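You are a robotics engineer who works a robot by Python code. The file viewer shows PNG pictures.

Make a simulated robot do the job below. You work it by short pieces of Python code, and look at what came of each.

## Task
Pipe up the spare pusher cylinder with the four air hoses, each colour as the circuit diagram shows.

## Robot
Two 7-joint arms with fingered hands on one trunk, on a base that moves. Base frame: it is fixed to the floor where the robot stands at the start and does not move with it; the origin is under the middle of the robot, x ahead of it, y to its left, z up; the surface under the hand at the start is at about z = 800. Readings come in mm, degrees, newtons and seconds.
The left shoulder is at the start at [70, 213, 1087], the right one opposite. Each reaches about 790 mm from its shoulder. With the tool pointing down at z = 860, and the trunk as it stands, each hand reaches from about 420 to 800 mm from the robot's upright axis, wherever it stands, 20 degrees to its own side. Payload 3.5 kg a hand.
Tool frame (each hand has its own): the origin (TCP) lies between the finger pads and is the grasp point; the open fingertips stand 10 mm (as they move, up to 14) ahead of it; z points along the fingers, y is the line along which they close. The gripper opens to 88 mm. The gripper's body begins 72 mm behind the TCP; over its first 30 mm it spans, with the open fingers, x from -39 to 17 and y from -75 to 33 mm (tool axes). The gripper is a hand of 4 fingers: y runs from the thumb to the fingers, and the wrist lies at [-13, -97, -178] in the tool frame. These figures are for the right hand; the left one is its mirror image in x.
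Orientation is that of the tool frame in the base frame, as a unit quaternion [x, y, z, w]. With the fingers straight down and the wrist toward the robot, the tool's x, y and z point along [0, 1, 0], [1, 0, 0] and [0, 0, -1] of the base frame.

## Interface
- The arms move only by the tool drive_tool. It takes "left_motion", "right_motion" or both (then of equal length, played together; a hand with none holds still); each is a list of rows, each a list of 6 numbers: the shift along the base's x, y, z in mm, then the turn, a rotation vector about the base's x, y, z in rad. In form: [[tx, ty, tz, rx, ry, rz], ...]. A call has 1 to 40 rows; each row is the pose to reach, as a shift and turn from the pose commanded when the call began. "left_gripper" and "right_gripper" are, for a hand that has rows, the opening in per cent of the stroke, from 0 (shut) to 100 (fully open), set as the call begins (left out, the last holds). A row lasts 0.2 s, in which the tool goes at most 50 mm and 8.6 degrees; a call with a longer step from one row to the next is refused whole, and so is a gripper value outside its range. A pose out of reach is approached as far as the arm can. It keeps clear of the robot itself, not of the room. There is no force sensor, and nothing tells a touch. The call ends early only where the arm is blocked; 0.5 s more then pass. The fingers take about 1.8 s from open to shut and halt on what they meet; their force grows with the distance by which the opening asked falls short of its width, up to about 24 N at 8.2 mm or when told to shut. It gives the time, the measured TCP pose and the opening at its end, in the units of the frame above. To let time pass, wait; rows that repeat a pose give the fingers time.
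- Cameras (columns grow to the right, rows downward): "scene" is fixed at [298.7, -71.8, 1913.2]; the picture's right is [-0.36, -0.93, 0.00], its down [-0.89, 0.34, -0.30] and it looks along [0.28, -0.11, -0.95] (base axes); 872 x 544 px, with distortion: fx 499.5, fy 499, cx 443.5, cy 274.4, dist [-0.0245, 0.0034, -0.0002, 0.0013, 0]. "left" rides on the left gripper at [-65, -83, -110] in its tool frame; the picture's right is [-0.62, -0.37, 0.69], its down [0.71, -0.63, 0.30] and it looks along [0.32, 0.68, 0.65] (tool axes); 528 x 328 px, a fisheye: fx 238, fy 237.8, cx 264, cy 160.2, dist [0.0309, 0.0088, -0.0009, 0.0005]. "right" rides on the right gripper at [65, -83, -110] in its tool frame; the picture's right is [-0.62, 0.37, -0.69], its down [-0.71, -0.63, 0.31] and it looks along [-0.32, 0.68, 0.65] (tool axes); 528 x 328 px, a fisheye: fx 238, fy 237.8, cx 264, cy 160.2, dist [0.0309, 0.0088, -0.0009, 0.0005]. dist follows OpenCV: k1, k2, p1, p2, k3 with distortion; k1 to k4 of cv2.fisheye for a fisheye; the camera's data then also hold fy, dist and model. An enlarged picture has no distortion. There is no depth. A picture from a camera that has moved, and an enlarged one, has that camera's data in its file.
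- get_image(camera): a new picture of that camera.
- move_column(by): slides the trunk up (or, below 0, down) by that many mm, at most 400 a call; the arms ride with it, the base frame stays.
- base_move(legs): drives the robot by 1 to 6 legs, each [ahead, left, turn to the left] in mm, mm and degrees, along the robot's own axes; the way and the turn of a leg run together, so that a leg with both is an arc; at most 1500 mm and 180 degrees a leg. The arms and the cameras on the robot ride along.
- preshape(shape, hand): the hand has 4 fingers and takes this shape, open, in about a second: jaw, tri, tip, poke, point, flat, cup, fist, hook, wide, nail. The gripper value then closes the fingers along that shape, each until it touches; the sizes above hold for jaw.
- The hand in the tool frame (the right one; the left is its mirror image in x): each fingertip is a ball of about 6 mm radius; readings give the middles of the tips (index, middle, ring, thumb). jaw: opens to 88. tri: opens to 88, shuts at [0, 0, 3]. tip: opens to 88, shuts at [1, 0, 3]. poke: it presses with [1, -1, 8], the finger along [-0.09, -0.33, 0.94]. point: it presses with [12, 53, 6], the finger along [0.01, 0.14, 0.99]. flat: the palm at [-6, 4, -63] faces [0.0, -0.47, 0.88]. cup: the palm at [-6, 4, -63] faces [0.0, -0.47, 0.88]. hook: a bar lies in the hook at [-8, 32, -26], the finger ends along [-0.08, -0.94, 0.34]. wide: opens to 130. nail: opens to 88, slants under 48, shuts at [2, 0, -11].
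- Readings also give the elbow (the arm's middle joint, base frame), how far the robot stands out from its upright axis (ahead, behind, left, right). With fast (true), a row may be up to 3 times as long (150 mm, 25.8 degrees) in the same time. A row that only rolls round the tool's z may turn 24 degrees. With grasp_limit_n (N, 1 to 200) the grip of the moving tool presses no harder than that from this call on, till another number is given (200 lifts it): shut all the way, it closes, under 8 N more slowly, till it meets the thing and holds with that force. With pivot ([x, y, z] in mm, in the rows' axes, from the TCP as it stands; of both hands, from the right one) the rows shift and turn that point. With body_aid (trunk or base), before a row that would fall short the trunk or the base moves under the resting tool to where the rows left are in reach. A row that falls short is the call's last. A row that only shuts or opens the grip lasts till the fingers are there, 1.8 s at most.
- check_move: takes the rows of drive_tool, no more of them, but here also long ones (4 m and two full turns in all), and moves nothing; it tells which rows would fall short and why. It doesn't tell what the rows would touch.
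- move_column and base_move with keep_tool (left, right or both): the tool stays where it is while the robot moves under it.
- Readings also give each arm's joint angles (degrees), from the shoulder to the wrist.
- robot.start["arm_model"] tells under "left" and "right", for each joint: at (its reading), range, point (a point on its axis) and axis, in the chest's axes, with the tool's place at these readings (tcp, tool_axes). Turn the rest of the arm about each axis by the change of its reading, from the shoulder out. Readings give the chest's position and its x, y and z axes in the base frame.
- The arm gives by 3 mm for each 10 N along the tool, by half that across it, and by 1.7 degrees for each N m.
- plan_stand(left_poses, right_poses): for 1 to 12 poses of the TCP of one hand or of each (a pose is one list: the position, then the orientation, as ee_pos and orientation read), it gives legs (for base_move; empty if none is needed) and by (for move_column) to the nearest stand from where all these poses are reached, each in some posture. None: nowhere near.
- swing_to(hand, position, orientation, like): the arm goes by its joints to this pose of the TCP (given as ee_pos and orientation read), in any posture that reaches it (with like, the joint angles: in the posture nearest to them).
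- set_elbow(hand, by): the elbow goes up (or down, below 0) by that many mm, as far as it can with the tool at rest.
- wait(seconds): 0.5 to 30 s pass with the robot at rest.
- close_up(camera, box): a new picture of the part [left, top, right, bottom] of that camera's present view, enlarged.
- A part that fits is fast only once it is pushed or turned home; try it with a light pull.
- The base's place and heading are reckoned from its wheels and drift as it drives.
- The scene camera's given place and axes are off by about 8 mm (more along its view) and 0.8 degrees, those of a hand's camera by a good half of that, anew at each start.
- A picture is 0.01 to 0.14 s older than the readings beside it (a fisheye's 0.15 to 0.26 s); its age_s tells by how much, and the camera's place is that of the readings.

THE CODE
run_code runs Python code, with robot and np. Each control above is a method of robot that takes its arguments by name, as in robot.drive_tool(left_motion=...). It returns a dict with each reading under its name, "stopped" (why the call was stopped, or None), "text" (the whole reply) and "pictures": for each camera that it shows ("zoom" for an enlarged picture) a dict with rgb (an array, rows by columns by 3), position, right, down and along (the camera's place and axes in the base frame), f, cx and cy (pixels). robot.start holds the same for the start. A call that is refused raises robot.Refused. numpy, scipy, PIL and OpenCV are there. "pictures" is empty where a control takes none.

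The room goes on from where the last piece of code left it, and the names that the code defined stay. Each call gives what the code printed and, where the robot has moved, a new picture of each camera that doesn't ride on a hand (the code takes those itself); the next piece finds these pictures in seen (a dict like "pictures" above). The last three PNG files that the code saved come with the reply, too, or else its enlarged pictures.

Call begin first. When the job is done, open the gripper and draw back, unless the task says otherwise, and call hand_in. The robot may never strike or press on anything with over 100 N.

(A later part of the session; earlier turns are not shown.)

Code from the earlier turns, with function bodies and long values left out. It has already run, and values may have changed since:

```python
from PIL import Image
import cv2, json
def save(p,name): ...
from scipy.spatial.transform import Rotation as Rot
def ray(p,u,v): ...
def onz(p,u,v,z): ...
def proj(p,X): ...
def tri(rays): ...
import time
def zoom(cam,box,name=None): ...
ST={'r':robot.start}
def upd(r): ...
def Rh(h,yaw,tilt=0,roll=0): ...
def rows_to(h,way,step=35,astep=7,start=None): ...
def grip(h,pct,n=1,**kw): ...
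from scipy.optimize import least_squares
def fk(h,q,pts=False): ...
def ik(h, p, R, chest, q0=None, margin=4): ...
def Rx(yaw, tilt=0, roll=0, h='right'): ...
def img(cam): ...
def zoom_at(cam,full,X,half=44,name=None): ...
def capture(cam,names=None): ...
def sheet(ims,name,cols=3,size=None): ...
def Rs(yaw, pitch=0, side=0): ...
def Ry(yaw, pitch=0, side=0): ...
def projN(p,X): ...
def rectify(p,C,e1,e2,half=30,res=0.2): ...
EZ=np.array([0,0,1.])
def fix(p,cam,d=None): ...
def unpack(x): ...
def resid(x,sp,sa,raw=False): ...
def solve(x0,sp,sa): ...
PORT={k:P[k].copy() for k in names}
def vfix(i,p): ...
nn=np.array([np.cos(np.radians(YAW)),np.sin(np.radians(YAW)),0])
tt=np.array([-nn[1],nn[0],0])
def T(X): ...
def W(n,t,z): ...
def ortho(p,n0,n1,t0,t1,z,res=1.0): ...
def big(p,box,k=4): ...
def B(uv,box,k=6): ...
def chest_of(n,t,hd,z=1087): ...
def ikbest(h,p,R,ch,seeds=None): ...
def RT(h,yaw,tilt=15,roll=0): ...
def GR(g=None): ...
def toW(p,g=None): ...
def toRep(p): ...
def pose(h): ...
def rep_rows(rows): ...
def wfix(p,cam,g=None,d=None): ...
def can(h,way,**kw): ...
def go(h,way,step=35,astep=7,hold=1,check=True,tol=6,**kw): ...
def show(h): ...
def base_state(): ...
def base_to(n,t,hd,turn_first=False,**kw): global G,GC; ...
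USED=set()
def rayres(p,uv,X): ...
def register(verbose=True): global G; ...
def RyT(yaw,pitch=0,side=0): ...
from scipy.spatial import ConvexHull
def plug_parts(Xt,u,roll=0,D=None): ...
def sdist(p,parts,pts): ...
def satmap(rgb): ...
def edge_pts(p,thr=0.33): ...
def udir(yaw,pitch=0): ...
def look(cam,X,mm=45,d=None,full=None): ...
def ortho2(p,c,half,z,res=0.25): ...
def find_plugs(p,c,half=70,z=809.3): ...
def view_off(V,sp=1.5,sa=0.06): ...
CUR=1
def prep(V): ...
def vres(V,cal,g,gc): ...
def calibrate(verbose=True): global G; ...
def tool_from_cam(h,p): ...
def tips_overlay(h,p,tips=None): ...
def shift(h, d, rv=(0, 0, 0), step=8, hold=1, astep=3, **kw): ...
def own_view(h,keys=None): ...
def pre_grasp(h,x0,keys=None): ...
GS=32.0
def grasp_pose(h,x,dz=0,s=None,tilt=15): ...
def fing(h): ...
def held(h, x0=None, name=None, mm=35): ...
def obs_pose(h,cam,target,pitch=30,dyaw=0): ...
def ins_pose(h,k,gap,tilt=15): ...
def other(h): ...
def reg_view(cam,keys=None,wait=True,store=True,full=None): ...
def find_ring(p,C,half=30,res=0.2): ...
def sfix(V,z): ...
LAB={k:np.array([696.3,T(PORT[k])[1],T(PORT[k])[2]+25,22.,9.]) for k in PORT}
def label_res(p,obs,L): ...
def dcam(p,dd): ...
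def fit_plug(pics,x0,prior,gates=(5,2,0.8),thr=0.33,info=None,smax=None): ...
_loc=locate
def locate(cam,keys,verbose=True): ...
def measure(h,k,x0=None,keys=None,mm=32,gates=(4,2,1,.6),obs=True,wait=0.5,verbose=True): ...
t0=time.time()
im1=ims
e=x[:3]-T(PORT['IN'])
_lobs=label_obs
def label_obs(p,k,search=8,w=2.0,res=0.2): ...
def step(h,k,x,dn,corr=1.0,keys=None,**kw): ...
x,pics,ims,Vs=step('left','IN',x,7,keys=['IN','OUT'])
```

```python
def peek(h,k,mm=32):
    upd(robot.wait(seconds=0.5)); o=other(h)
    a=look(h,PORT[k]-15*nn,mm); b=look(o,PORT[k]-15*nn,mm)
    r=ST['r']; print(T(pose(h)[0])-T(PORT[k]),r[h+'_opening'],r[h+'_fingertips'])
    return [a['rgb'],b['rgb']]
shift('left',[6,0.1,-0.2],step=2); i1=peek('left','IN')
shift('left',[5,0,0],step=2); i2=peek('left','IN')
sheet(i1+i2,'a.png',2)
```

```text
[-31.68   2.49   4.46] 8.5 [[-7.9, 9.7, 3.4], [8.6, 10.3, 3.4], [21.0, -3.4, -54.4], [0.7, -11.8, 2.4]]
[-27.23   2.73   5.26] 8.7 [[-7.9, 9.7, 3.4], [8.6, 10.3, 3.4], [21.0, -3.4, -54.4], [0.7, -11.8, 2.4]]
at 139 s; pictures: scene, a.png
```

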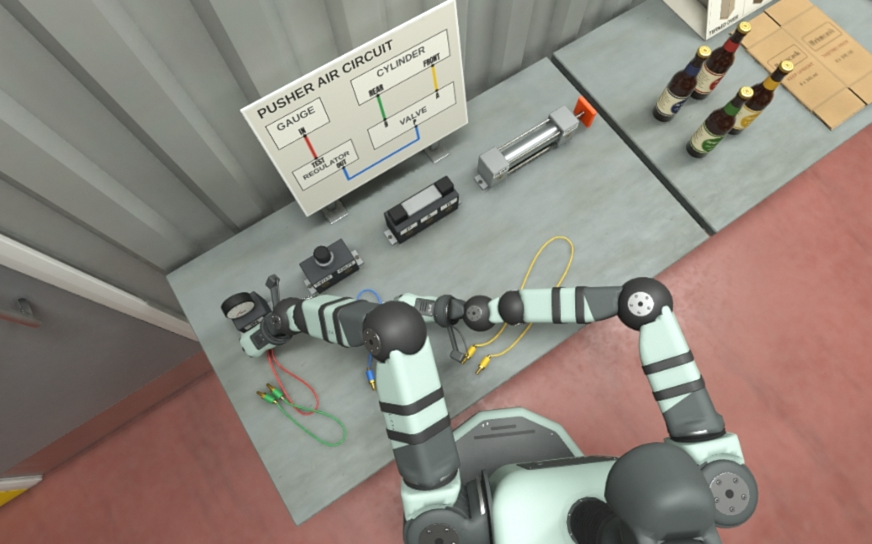

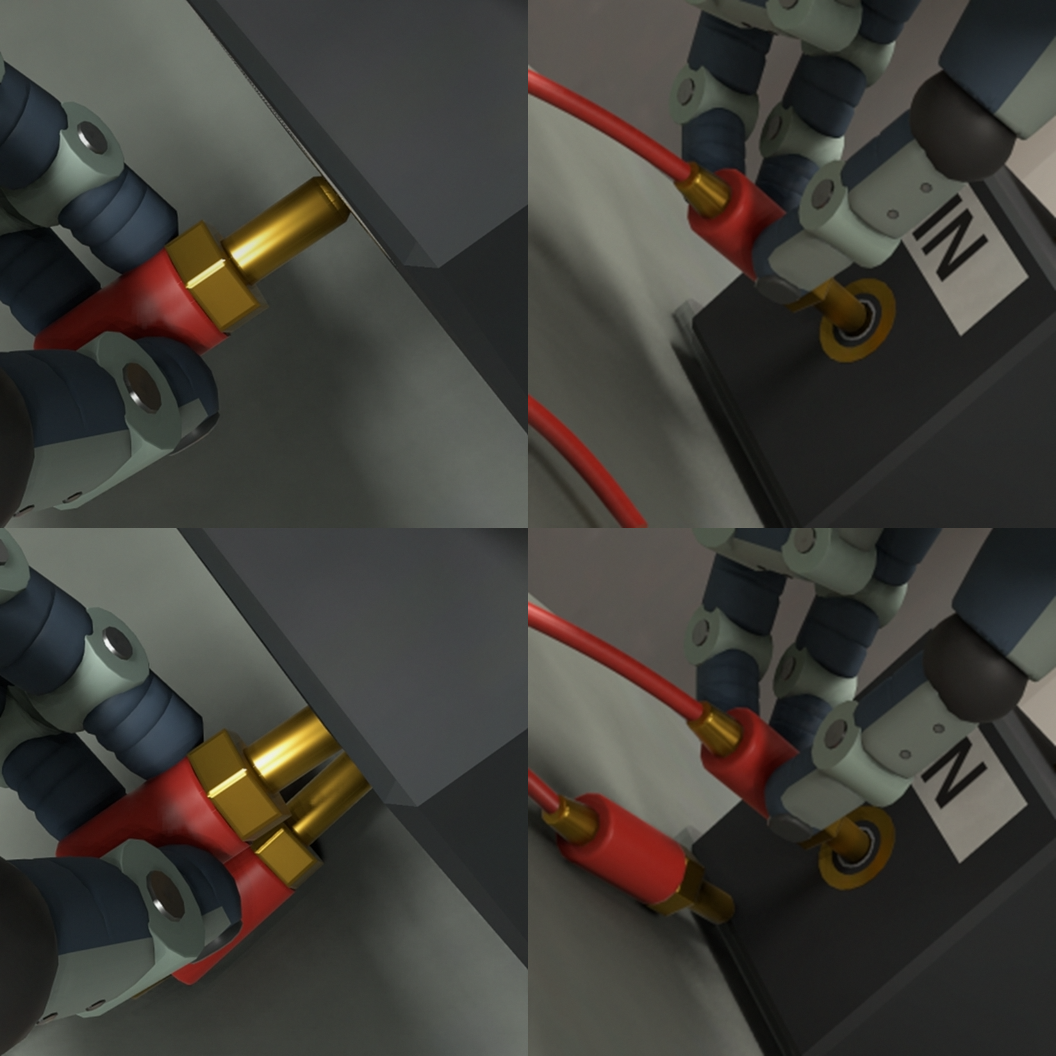

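```python
grip('left',0,n=1,grasp_limit_n=13)
def depth(h,k,x,keys):
    # plug pose from the observer alone, assuming the tip is on the port's axis
    o=other(h); V=locate(o,keys,False); p=look(o,PORT[k]-15*nn,32,V['d'],V['full'])
    x0=np.r_[x[0],T(PORT[k])[1:],x[3:6]]
    x,sd,ims=fit_plug([p],x0,np.array([5,.15,.15,3,3,60]),gates=(4,2,1,.6))
    print('depth',round(x[0]-T(PORT[k])[0],2),'+-',round(sd[0],2),'yaw,pitch',x[3:5],'tool',T(pose(h)[0])-T(PORT[k]),ST['r'][h+'_opening'],ST['r'][h+'_fingertips'])
    return x,p,ims[0]
x[0]+=10.5; out=[]
for dn in (0,5,5):
    if dn: shift('left',[dn,0,0],step=2); x[0]+=dn*0.7
    upd(robot.wait(seconds=0.5)); x,p,im=depth('left','IN',x,['IN','OUT']); out+=[im]
out+=[look('left',PORT['IN']-15*nn,32)['rgb']]
sheet(out,'a.png',2)
```

```text
depth 8.22 +- 0.23 yaw,pitch [-11.07   2.19] tool [-27.23   2.73   5.36] 7.8 [[-7.7, 9.2, 4.1], [6.8, 10.2, 2.1], [21.0, -3.4, -54.4], [-0.7, -11.8, 2.4]]
depth 11.31 +- 0.55 yaw,pitch [-6.28  0.47] tool [-21.8    2.25   6.06] 7.8 [[-7.0, 8.0, 3.4], [6.8, 10.2, 2.1], [21.0, -3.4, -54.4], [-0.7, -11.8, 2.4]]
depth 11.76 +- 0.5 yaw,pitch [-5.19  0.42] tool [-20.51   2.07   5.46] 7.3 [[-6.7, 8.7, 3.5], [6.8, 10.2, 2.1], [21.0, -3.4, -54.4], [1.4, -10.4, 1.3]]
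at 143 s; pictures: scene, a.png
```

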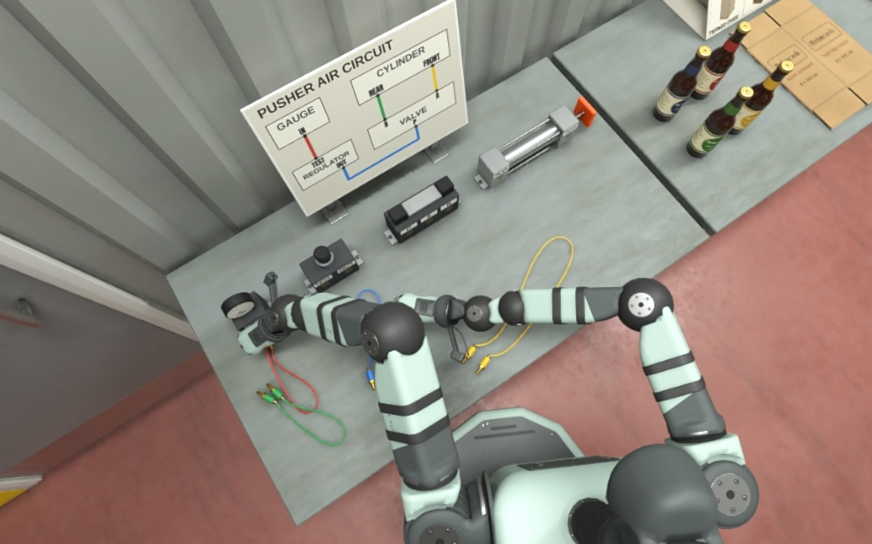

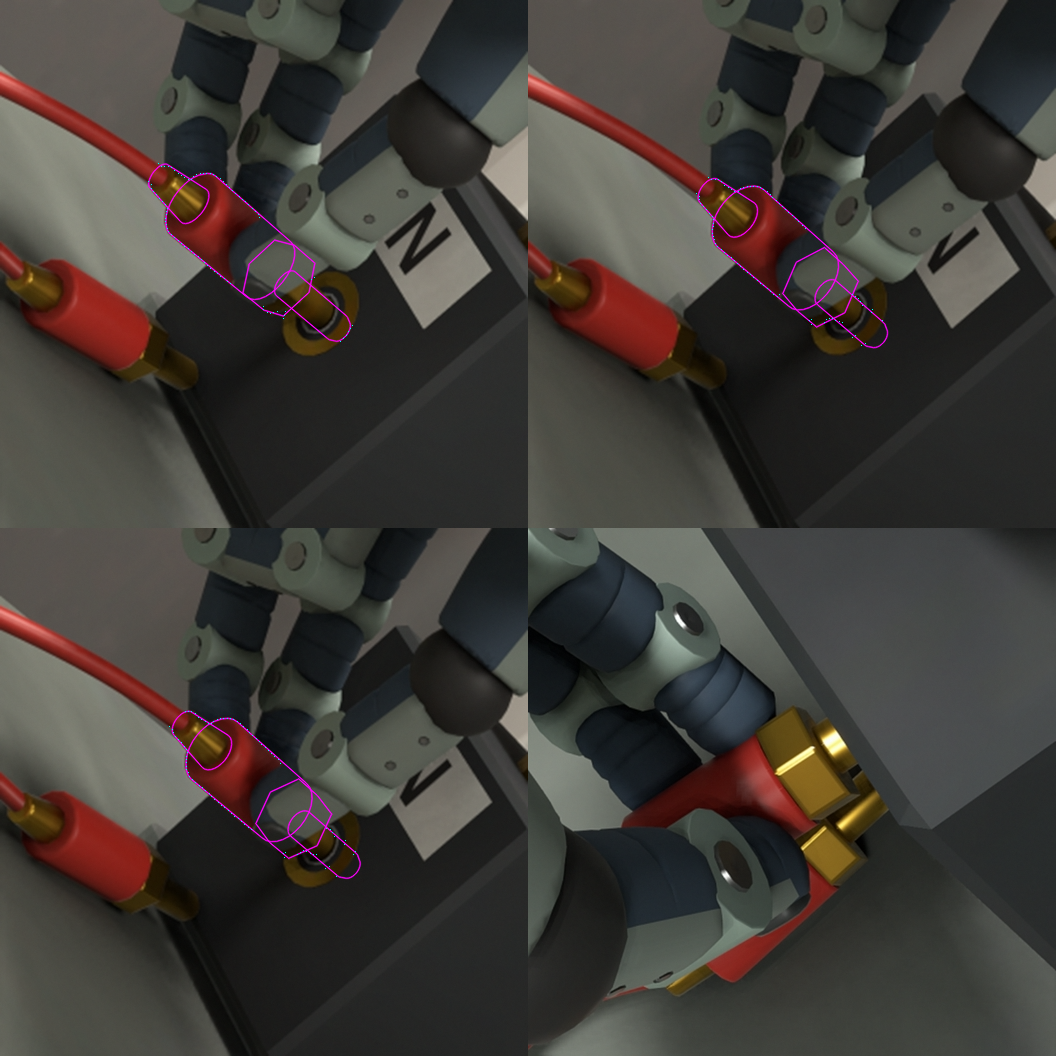

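```python
a=look('right',PORT['IN']+70*EZ-10*tt,130); b=look('scene',PORT['IN']+70*EZ-10*tt,90); c=img('left')
Image.fromarray(cv2.resize(a['rgb'],None,fx=1.6,fy=1.6)).save('a.png'); save(b,'b.png'); Image.fromarray(big(c,[0,0,528,328],2)).save('c.png')
show('left'); print(ST['r']['text'])
```

```text
left T [675.81  78.67 846.42] yaw -0.0 tilt 14.5 roll -0.3 open 7.3 q [119.1, 3.4, -42.9, 94.5, 3.0, -20.7, 98.3] elb [ 434. -151. 1210.] None
time_s: 142.9
left_ee_pos: [642.7, 219.7, 846.0]
left_orientation: [-0.107, 0.986, 0.011, 0.126]
left_opening: 7.3
left_shape: tri
left_fingertips: [[-6.7, 8.7, 3.5], [6.8, 10.2, 2.1], [21.0, -3.4, -54.4], [1.4, -10.4, 1.3]]
left_joint angles: [119.1, 3.4, -42.9, 94.5, 3.0, -20.7, 98.3]
left_elbow: [456.2, -56.4, 1209.9]
right_ee_pos: [562.9, -66.6, 870.0]
right_orientation: [0.264, 0.928, 0.252, 0.071]
right_opening: 25.9
right_shape: tri
right_fingertips: [[7.0, 19.5, 3.7], [-7.0, 19.3, 2.4], [-20.6, -6.3, -45.9], [-0.3, -19.2, 1.8]]
right_joint angles: [98.1, -5.1, 60.9, 86.0, -3.2, 12.1, -73.5]
right_elbow: [367.7, -459.0, 1109.3]
trunk travel left (down, up): [-645.0, 195.0]
robot x, y, heading: [63.8, -205.4, -15.5]
stands out: [538.0, 265.0, 602.0, 272.0]
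chest position: [66.5, -206.8, 1082.2]
chest axes: [[0.9634, -0.2681, -0.002], [0.2681, 0.9634, -0.0004], [0.0021, -0.0002, 1.0]]
at 143 s; pictures: a.png, b.png, c.png
```

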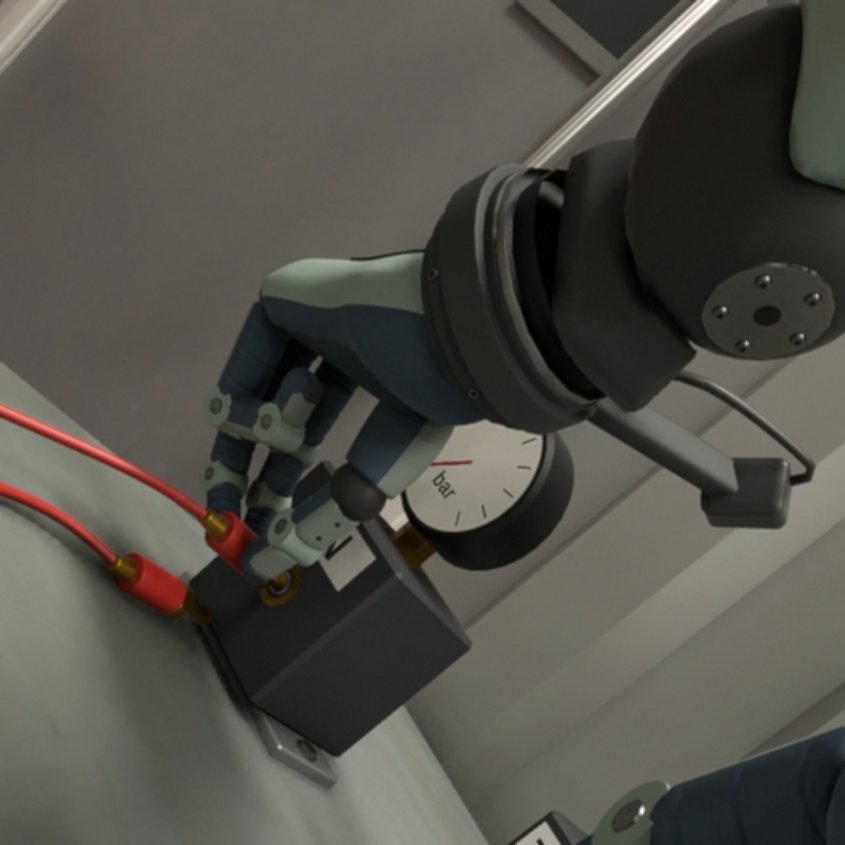

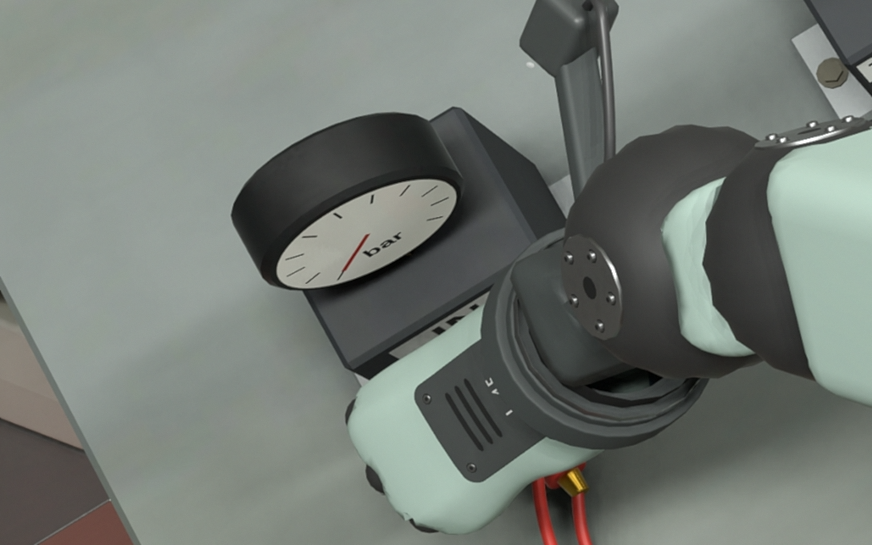

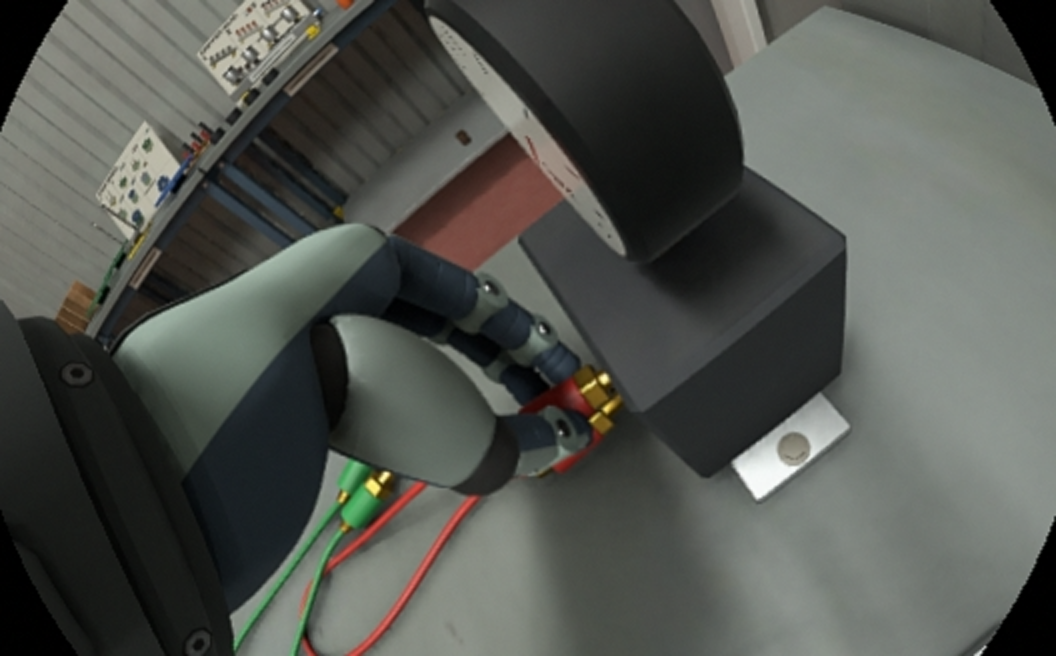

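```python
def depth(h,k,x,keys):
    o=other(h); V=locate(o,keys,False); p=look(o,PORT[k]-15*nn,32,V['d'],V['full'])
    x0=np.r_[x[0],T(PORT[k])[1:],0,0,x[5]]
    x,sd,ims=fit_plug([p],x0,np.array([5,.1,.1,.3,1,60]),gates=(4,2,1,.6))
    print('depth',round(x[0]-T(PORT[k])[0],2),'+-',round(sd[0],2),'yaw,pitch',x[3:5],'tool',T(pose(h)[0])-T(PORT[k]),ST['r'][h+'_opening'],ST['r'][h+'_fingertips'])
    return x,p,ims[0]
out=[]; x,p,im=depth('left','IN',x,['IN','OUT'])
for dn in (2.5,2.5):
    shift('left',[dn,0,0],step=1.5); x[0]+=dn*0.5
    upd(robot.wait(seconds=0.5)); x,p,im=depth('left','IN',x,['IN','OUT']); out+=[im,look('left',PORT['IN']-15*nn,32)['rgb']]; show('left')
sheet(out,'a.png',2)
```

```text
depth 9.03 +- 0.18 yaw,pitch [ 0.01 -0.81] tool [-20.51   2.07   5.46] 7.3 [[-6.7, 8.7, 3.5], [6.8, 10.2, 2.1], [21.0, -3.4, -54.4], [1.4, -10.4, 1.3]]
depth 9.0 +- 0.18 yaw,pitch [ 0.   -0.61] tool [-19.59   2.99   4.76] 7.5 [[-6.7, 8.7, 3.5], [6.8, 10.2, 2.1], [21.0, -3.4, -54.4], [0.3, -12.3, 1.9]]
left T [676.73  79.59 845.72] yaw -0.0 tilt 14.4 roll -0.3 open 7.5 q [119.0, 3.7, -42.9, 94.1, 2.9, -20.9, 98.2] elb [ 436. -150. 1205.] None
depth 10.37 +- 0.2 yaw,pitch [-0.07 -0.18] tool [-18.57   2.05   4.36] 7.7 [[-6.7, 8.7, 3.5], [6.8, 10.2, 2.1], [21.0, -3.4, -54.4], [0.3, -12.3, 1.9]]
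left T [677.75  78.65 845.32] yaw -0.0 tilt 14.4 roll -0.3 open 7.7 q [118.7, 3.8, -42.8, 93.4, 3.0, -21.5, 98.1] elb [ 437. -149. 1208.] None
at 145 s; pictures: scene, a.png
```

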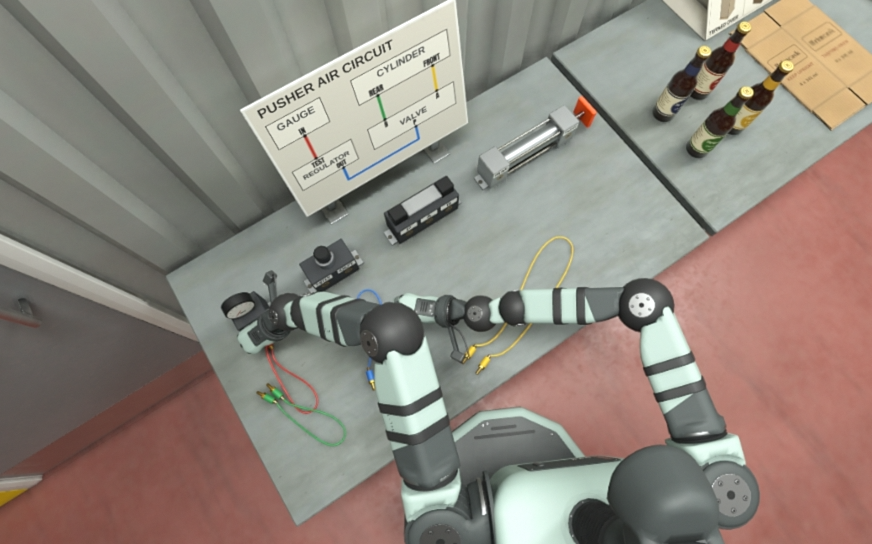

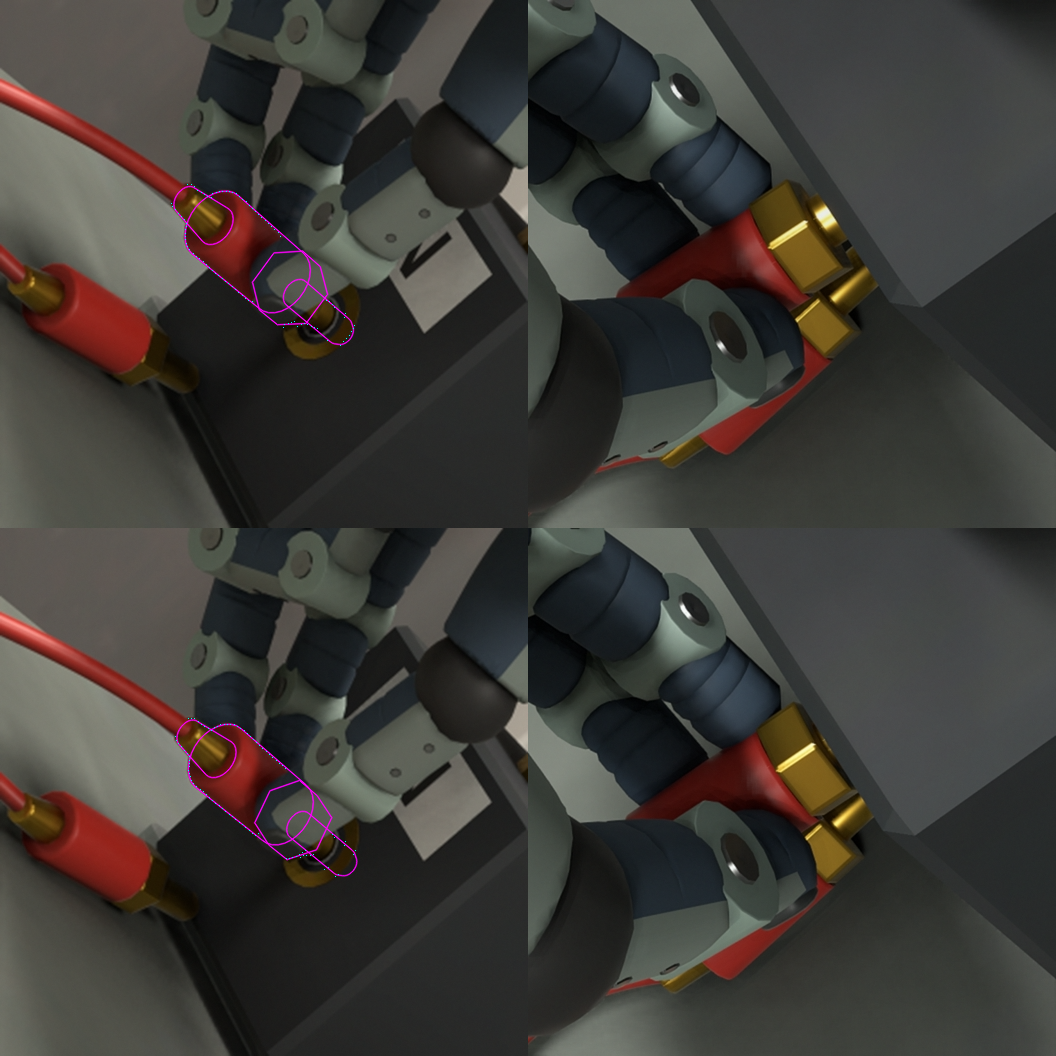

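```python
out=[]
for dn in (2.5,2.5,2.5):
    shift('left',[dn,0,0],step=1.5); x[0]+=dn*0.6
    upd(robot.wait(seconds=0.5)); x,p,im=depth('left','IN',x,['IN','OUT']); out+=[im,look('left',PORT['IN']-15*nn,32)['rgb']]; show('left')
sheet(out[0::2]+out[1::2],'a.png',3)
```

```text
depth 11.95 +- 0.21 yaw,pitch [-0.11  0.09] tool [-14.47   2.99   6.76] 7.3 [[-7.4, 6.1, 1.6], [6.5, 8.7, 1.9], [21.0, -3.4, -54.4], [1.5, -12.3, 2.3]]
left T [681.85  79.59 847.72] yaw -0.2 tilt 14.4 roll -0.2 open 7.3 q [118.4, 4.1, -42.8, 92.6, 3.0, -21.9, 98.0] elb [ 436. -146. 1204.] None
depth 15.55 +- 0.22 yaw,pitch [-0.04  0.52] tool [-11.83   2.41   5.86] 7.4 [[-7.9, 7.5, 2.5], [7.7, 8.4, 2.5], [21.0, -3.4, -54.4], [0.4, -11.7, 2.9]]
left T [684.48  79.01 846.82] yaw 0.1 tilt 14.5 roll -0.7 open 7.4 q [118.3, 4.5, -42.8, 91.6, 2.8, -22.6, 98.0] elb [ 435. -145. 1204.] None
depth 15.75 +- 0.22 yaw,pitch [-0.04  0.48] tool [-11.82   1.07   4.96] 7.4 [[-7.1, 7.5, 3.3], [8.8, 8.4, 1.9], [21.0, -3.4, -54.4], [0.4, -11.7, 2.9]]
left T [684.5   77.67 845.92] yaw 0.4 tilt 14.2 roll -0.5 open 7.4 q [118.1, 4.7, -42.7, 90.9, 2.8, -23.3, 98.0] elb [ 439. -143. 1207.] None
at 149 s; pictures: scene, a.png
```

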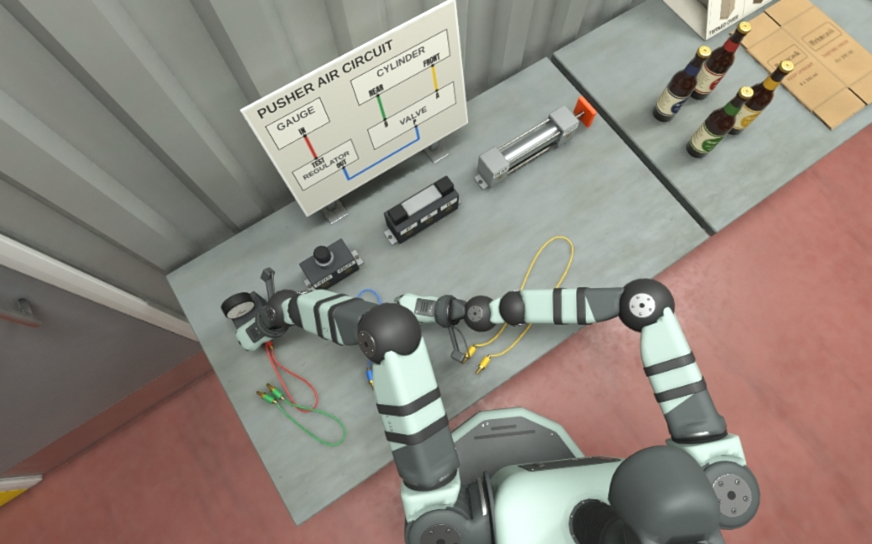

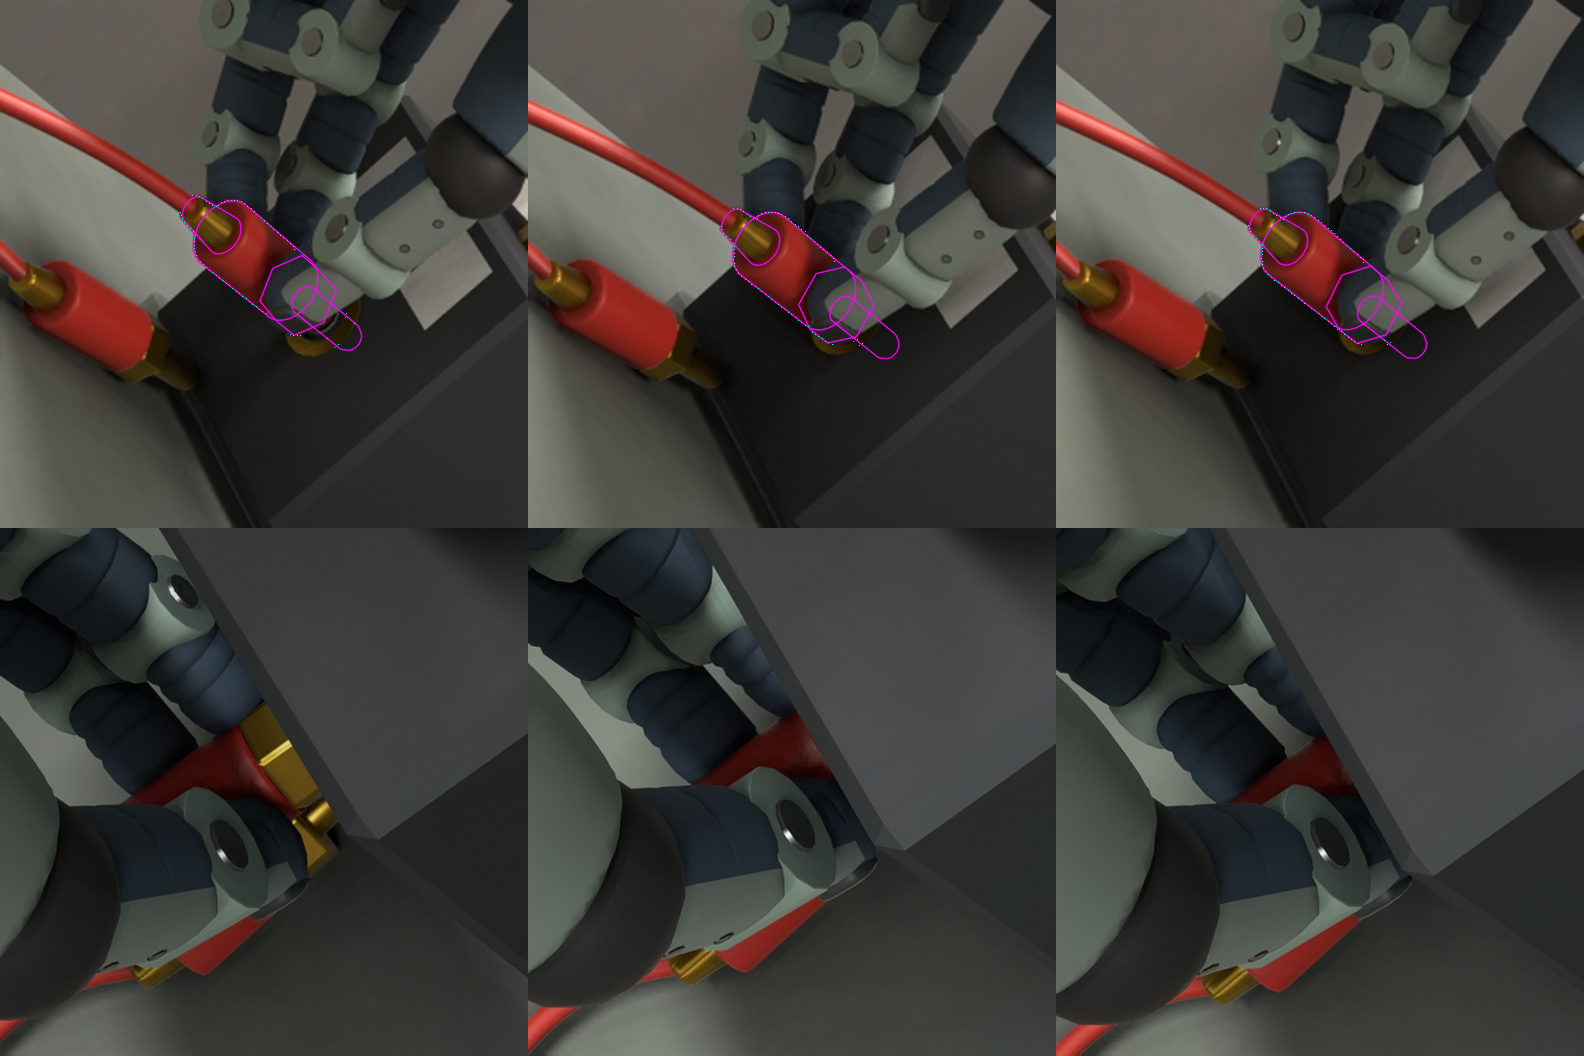

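```python
out=[]
shift('left',[-9,0,0],step=3); upd(robot.wait(seconds=0.5)); x,p,im=depth('left','IN',x,['IN','OUT']); out+=[im]
grip('left',0,n=1,grasp_limit_n=7)
shift('left',[-4,0,0],step=2); upd(robot.wait(seconds=0.5)); x,p,im=depth('left','IN',x,['IN','OUT']); out+=[im]
shift('left',[-2,0,0],step=2); upd(robot.wait(seconds=0.5)); x,p,im=depth('left','IN',x,['IN','OUT']); out+=[im]
sheet(out,'a.png',3)
```

```text
depth 15.71 +- 0.2 yaw,pitch [-0.    0.74] tool [-13.03   1.65   5.96] 8.7 [[-8.0, 9.0, 3.5], [8.3, 9.9, 3.0], [20.6, -4.8, -51.4], [-0.6, -11.3, 2.5]]
depth 15.61 +- 0.21 yaw,pitch [-0.    1.21] tool [-14.99   1.57   6.76] 7.5 [[-8.0, 9.0, 3.5], [6.3, 10.3, 3.6], [20.5, -5.1, -51.9], [-0.7, -11.6, 2.9]]
depth 15.63 +- 0.21 yaw,pitch [-0.02  1.24] tool [-15.68   0.29   7.66] 7.2 [[-8.0, 9.0, 3.5], [6.3, 10.3, 3.6], [20.5, -5.1, -51.9], [-1.0, -10.7, 2.9]]
at 154 s; pictures: scene, a.png
```

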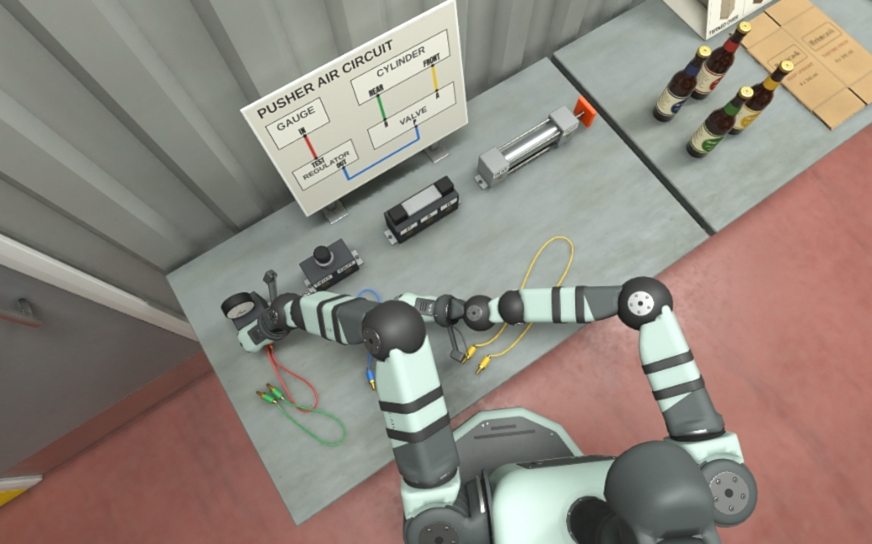

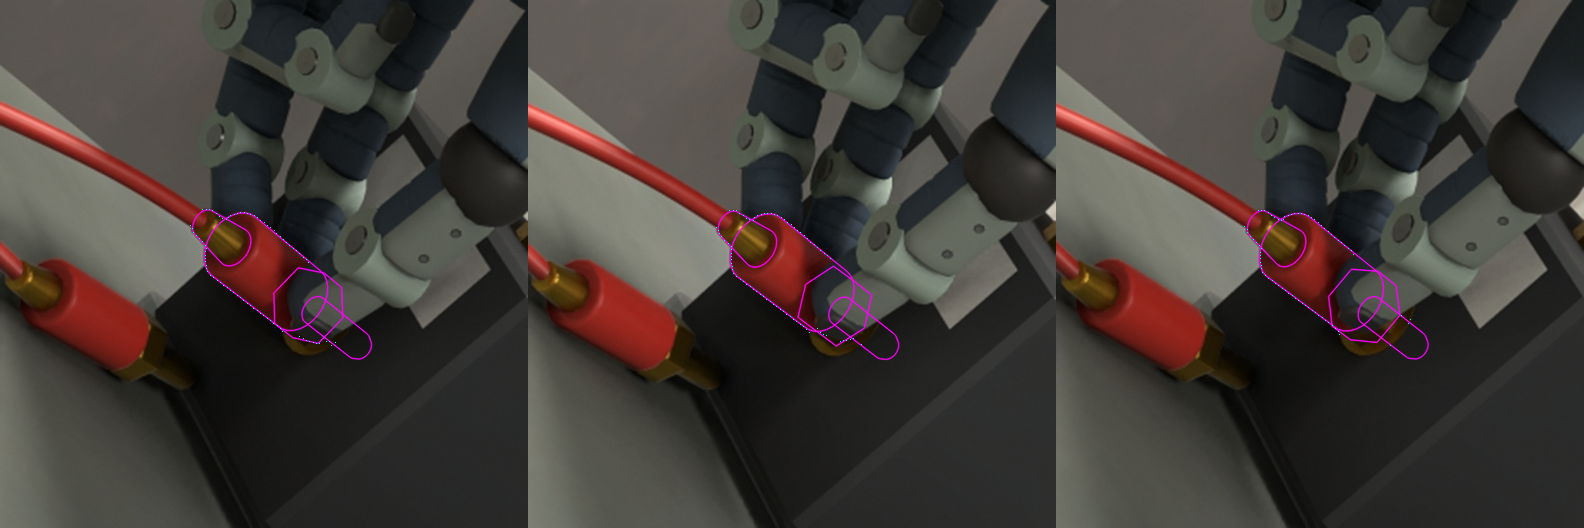

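```python
shift('left',[3,0,0],step=3)
grip('left',30,n=2); fing('left')
shift('left',[-6,0,25],step=8); shift('left',[-50,0,50],step=20)
USED.add('IN')
upd(robot.wait(seconds=0.5)); x,p,im=depth('left','IN',x,['IN','OUT'])
V=locate('left',['IN']); a=look('left',W(660,70,825),70,V['d'],V['full']); b=look('right',W(660,70,825),70)
sheet([im,a['rgb'],b['rgb']],'a.png',3)
```

```text
156.0 26.6 [[-8.3, 18.9, 2.7], [7.3, 18.6, 4.4], [20.7, -5.7, -47.1], [0.0, -20.2, 2.1]]
depth 15.37 +- 0.21 yaw,pitch [0.01 0.91] tool [-71.72   1.59  80.46] 26.6 [[-8.3, 18.9, 2.7], [7.3, 18.6, 4.4], [20.7, -5.7, -47.1], [0.0, -20.2, 2.1]]
  left rings [] labels [('IN', 24)] off [2.   0.89 0.78] chi 2.5
at 159 s; pictures: scene, a.png
```

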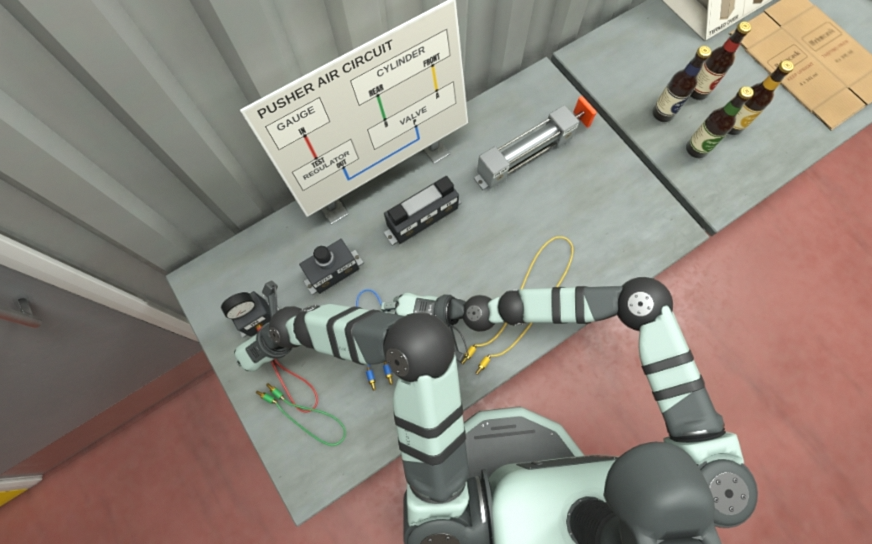

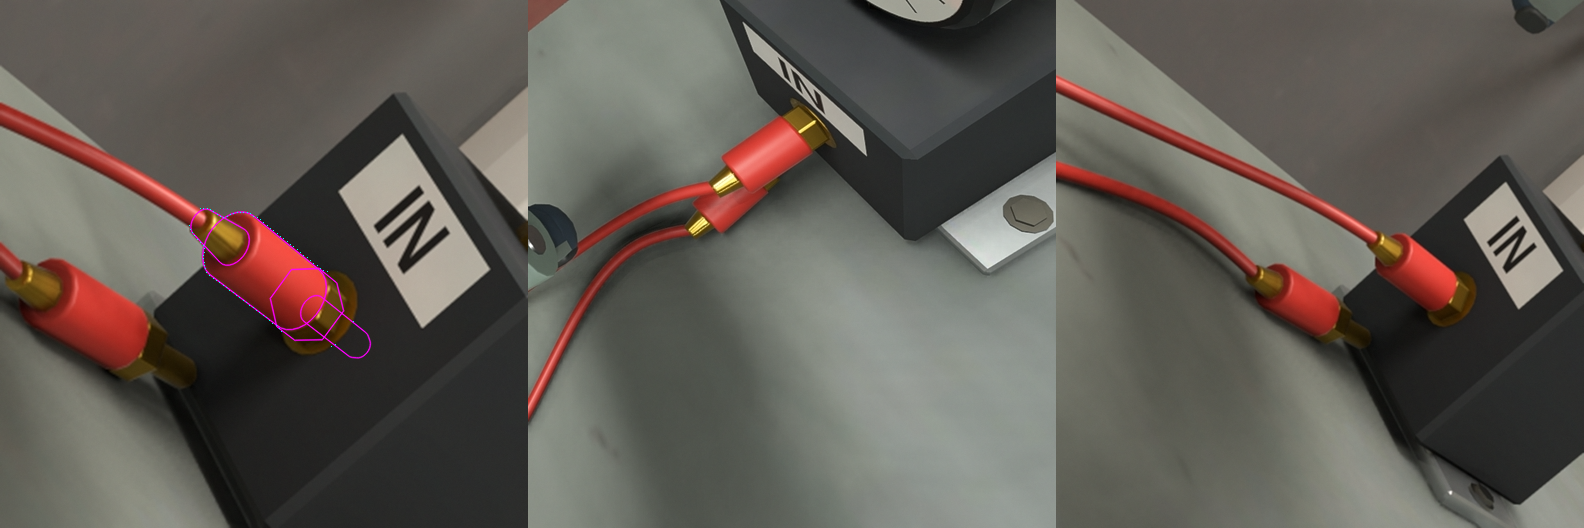

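```python
V2=locate('right',['IN','OUT']); b=look('right',W(660,70,825),70,V2['d'],V2['full'])
x2,sd,ims=fit_plug([a,b],[694,72,808.4,-10,0,0],np.array([6,6,.5,15,1,60]),gates=(5,3,1.5,.8)); print(x2,sd)
go('left',(W(560,190,960),RT('left',-10)))
s1=look('scene',W(580,60,810),170)
im,A,Bt=ortho2(s1,W(560,60,0),200,803.5,0.4)
def grid(im,c,half,res,stepmm=50):
    im=im.copy(); c=T(c)
    for v in np.arange(np.ceil((c[0]-half)/stepmm)*stepmm,c[0]+half,stepmm):
        j=int((c[0]+half-v)/res); cv2.line(im,(0,j),(im.shape[1],j),(255,255,255),1); cv2.putText(im,'n%d'%v,(2,j-3),0,0.5,(0,0,0),1)
    for v in np.arange(np.ceil((c[1]-half)/stepmm)*stepmm,c[1]+half,stepmm):
        j=int((c[1]+half-v)/res); cv2.line(im,(j,0),(j,im.shape[0]),(255,255,255),1); cv2.putText(im,'t%d'%v,(j+2,14),0,0.5,(0,0,0),1)
    return im
Image.fromarray(grid(im,W(560,60,0),200,0.4)).save('b.png'); sheet(ims,'a.png',2)
```

```text
right rings ['OUT'] labels [('IN', 24)] off [-1.72 -1.05  0.38] chi 3.0
[696.    83.45 810.47   1.06   2.86 -21.07] [0.07 0.09 0.12 0.16 0.2  3.49]
at 161 s; pictures: scene, b.png, a.png
```

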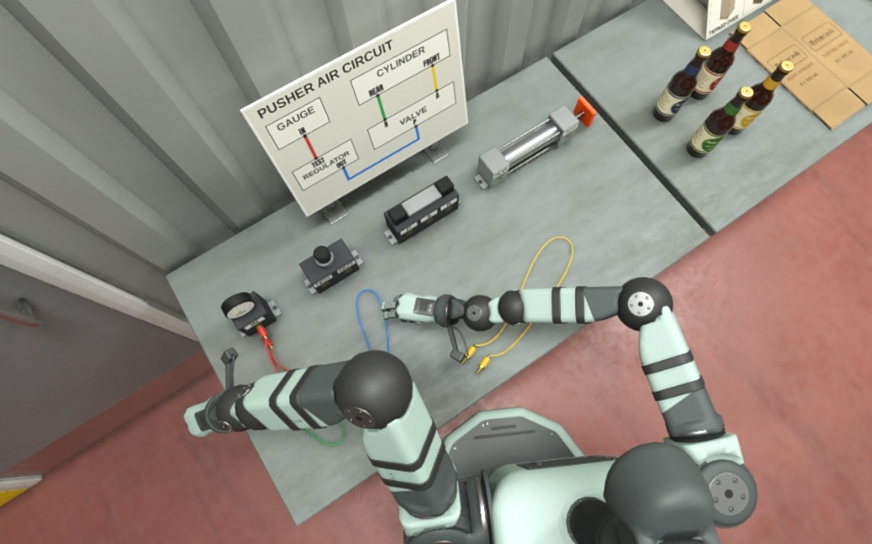

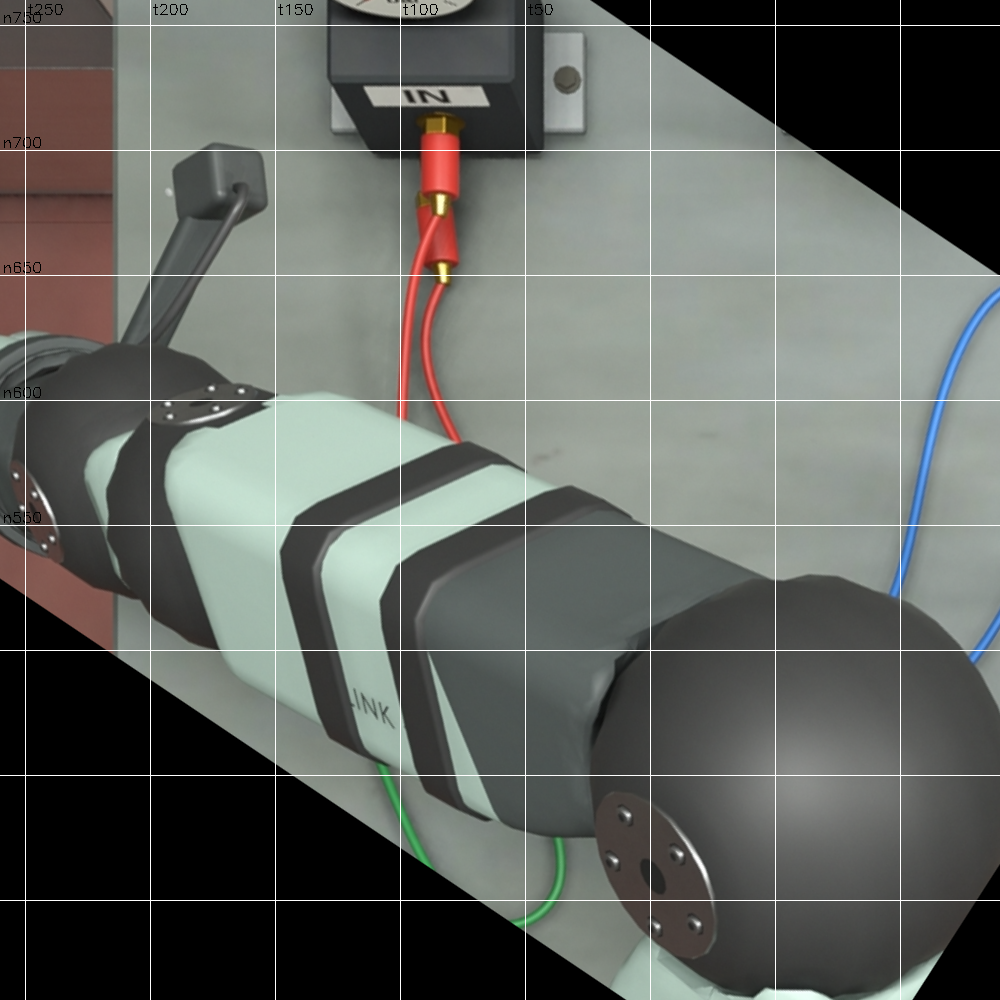

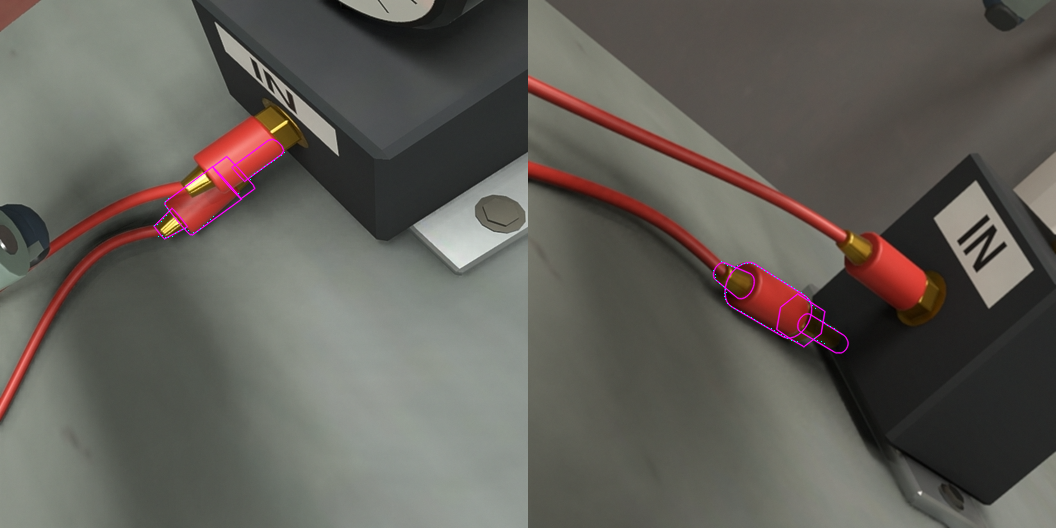

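```python
def fish_proj(p,X):
    X=np.asarray(X,float)-p['position']; x,y,z=X@p['right'],X@p['down'],X@p['along']
    r=np.hypot(x,y)+1e-9; th=np.arctan2(r,z); k=p['dist']; td=th*(1+k[0]*th**2+k[1]*th**4+k[2]*th**6+k[3]*th**8)
    return np.stack([p['cx']+p['f']*td*x/r,p['cy']+p['fy']*td*y/r],-1)
def omap(p,c,half,z=803.3,res=0.5,g=True):
    ct=T(c); s=np.arange(-half,half,res); b,a=np.meshgrid(ct[1]-s,ct[0]-s); X=a[...,None]*nn+b[...,None]*tt+z*EZ
    if 'fish' in str(p.get('model','')): uv=fish_proj(p,X)
    elif p.get('dist') is not None:
        Y=X-p['position']; Y=np.stack([Y@p['right'],Y@p['down'],Y@p['along']],-1).reshape(-1,1,3)
        uv=cv2.projectPoints(Y,np.zeros(3),np.zeros(3),np.array([[p['f'],0,p['cx']],[0,p['fy'],p['cy']],[0,0,1.]]),np.array(p['dist'],float))[0].reshape(X.shape[:2]+(2,))
    else: uv=projN(p,X)
    uv=uv.astype(np.float32); im=cv2.remap(p['rgb'],uv[...,0],uv[...,1],cv2.INTER_CUBIC)
    return grid(im,c,half,res) if g else im
c=W(540,60,803)
sheet([omap(wfix(img('left'),'left'),c,180),omap(look('right',c,150),c,180)],'a.png',2)
```

```text
at 161 s; pictures: a.png
```

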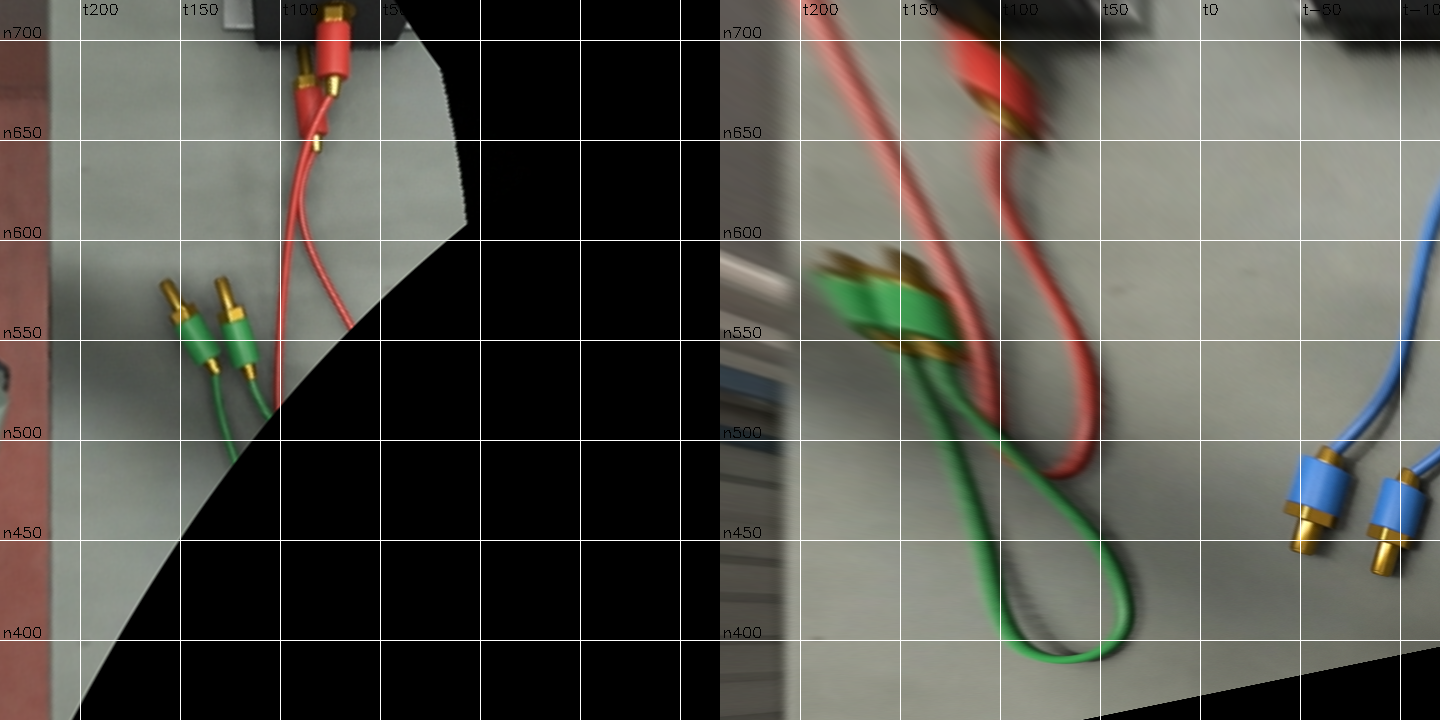

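```python
go('right',obs_pose('right',W(410,-370,925),PORT['TEST'],30,8)); show('right')
grip('left',18,n=1)
go('left',[(W(570,70,900),RT('left',15,3)),(W(570,70,830),RT('left',15,3))],step=25); show('left')
upd(robot.wait(seconds=0.5)); V=locate('left',['IN']); a=look('left',W(580,70,805),70,V['d'],V['full']); P,R=tool_from_cam('left',a); print(T(P))
im=omap(a,W(590,70,803),70,803.3,0.25,False); im=grid(im,W(590,70,803),70,0.25,10)
for f in ST['r']['left_fingertips']:
    q=T(P+R.apply(f)); cv2.circle(im,(int((140-q[1])/0.25),int((660-q[0])/0.25)),24,(255,255,0),1)
sheet([tips_overlay('left',a),im],'a.png',2)
```

```text
right T [ 541.05 -311.56  871.12] yaw 142.0 tilt 0.1 roll 29.8 open 25.9 q [100.1, 10.9, 54.7, 85.1, -11.0, -9.7, -80.3] elb [ 228. -599. 1116.] None
left T [567.8   71.37 831.32] yaw 15.1 tilt 3.1 roll 0.3 open 17.0 q [121.8, -0.9, -41.5, 107.1, 1.9, -31.4, 106.3] elb [ 416. -168. 1220.] None
  left rings [] labels [('IN', 24)] off [ 1.56  1.76 -0.34] chi 2.7
[567.86  71.93 831.14]
at 167 s; pictures: scene, a.png
```

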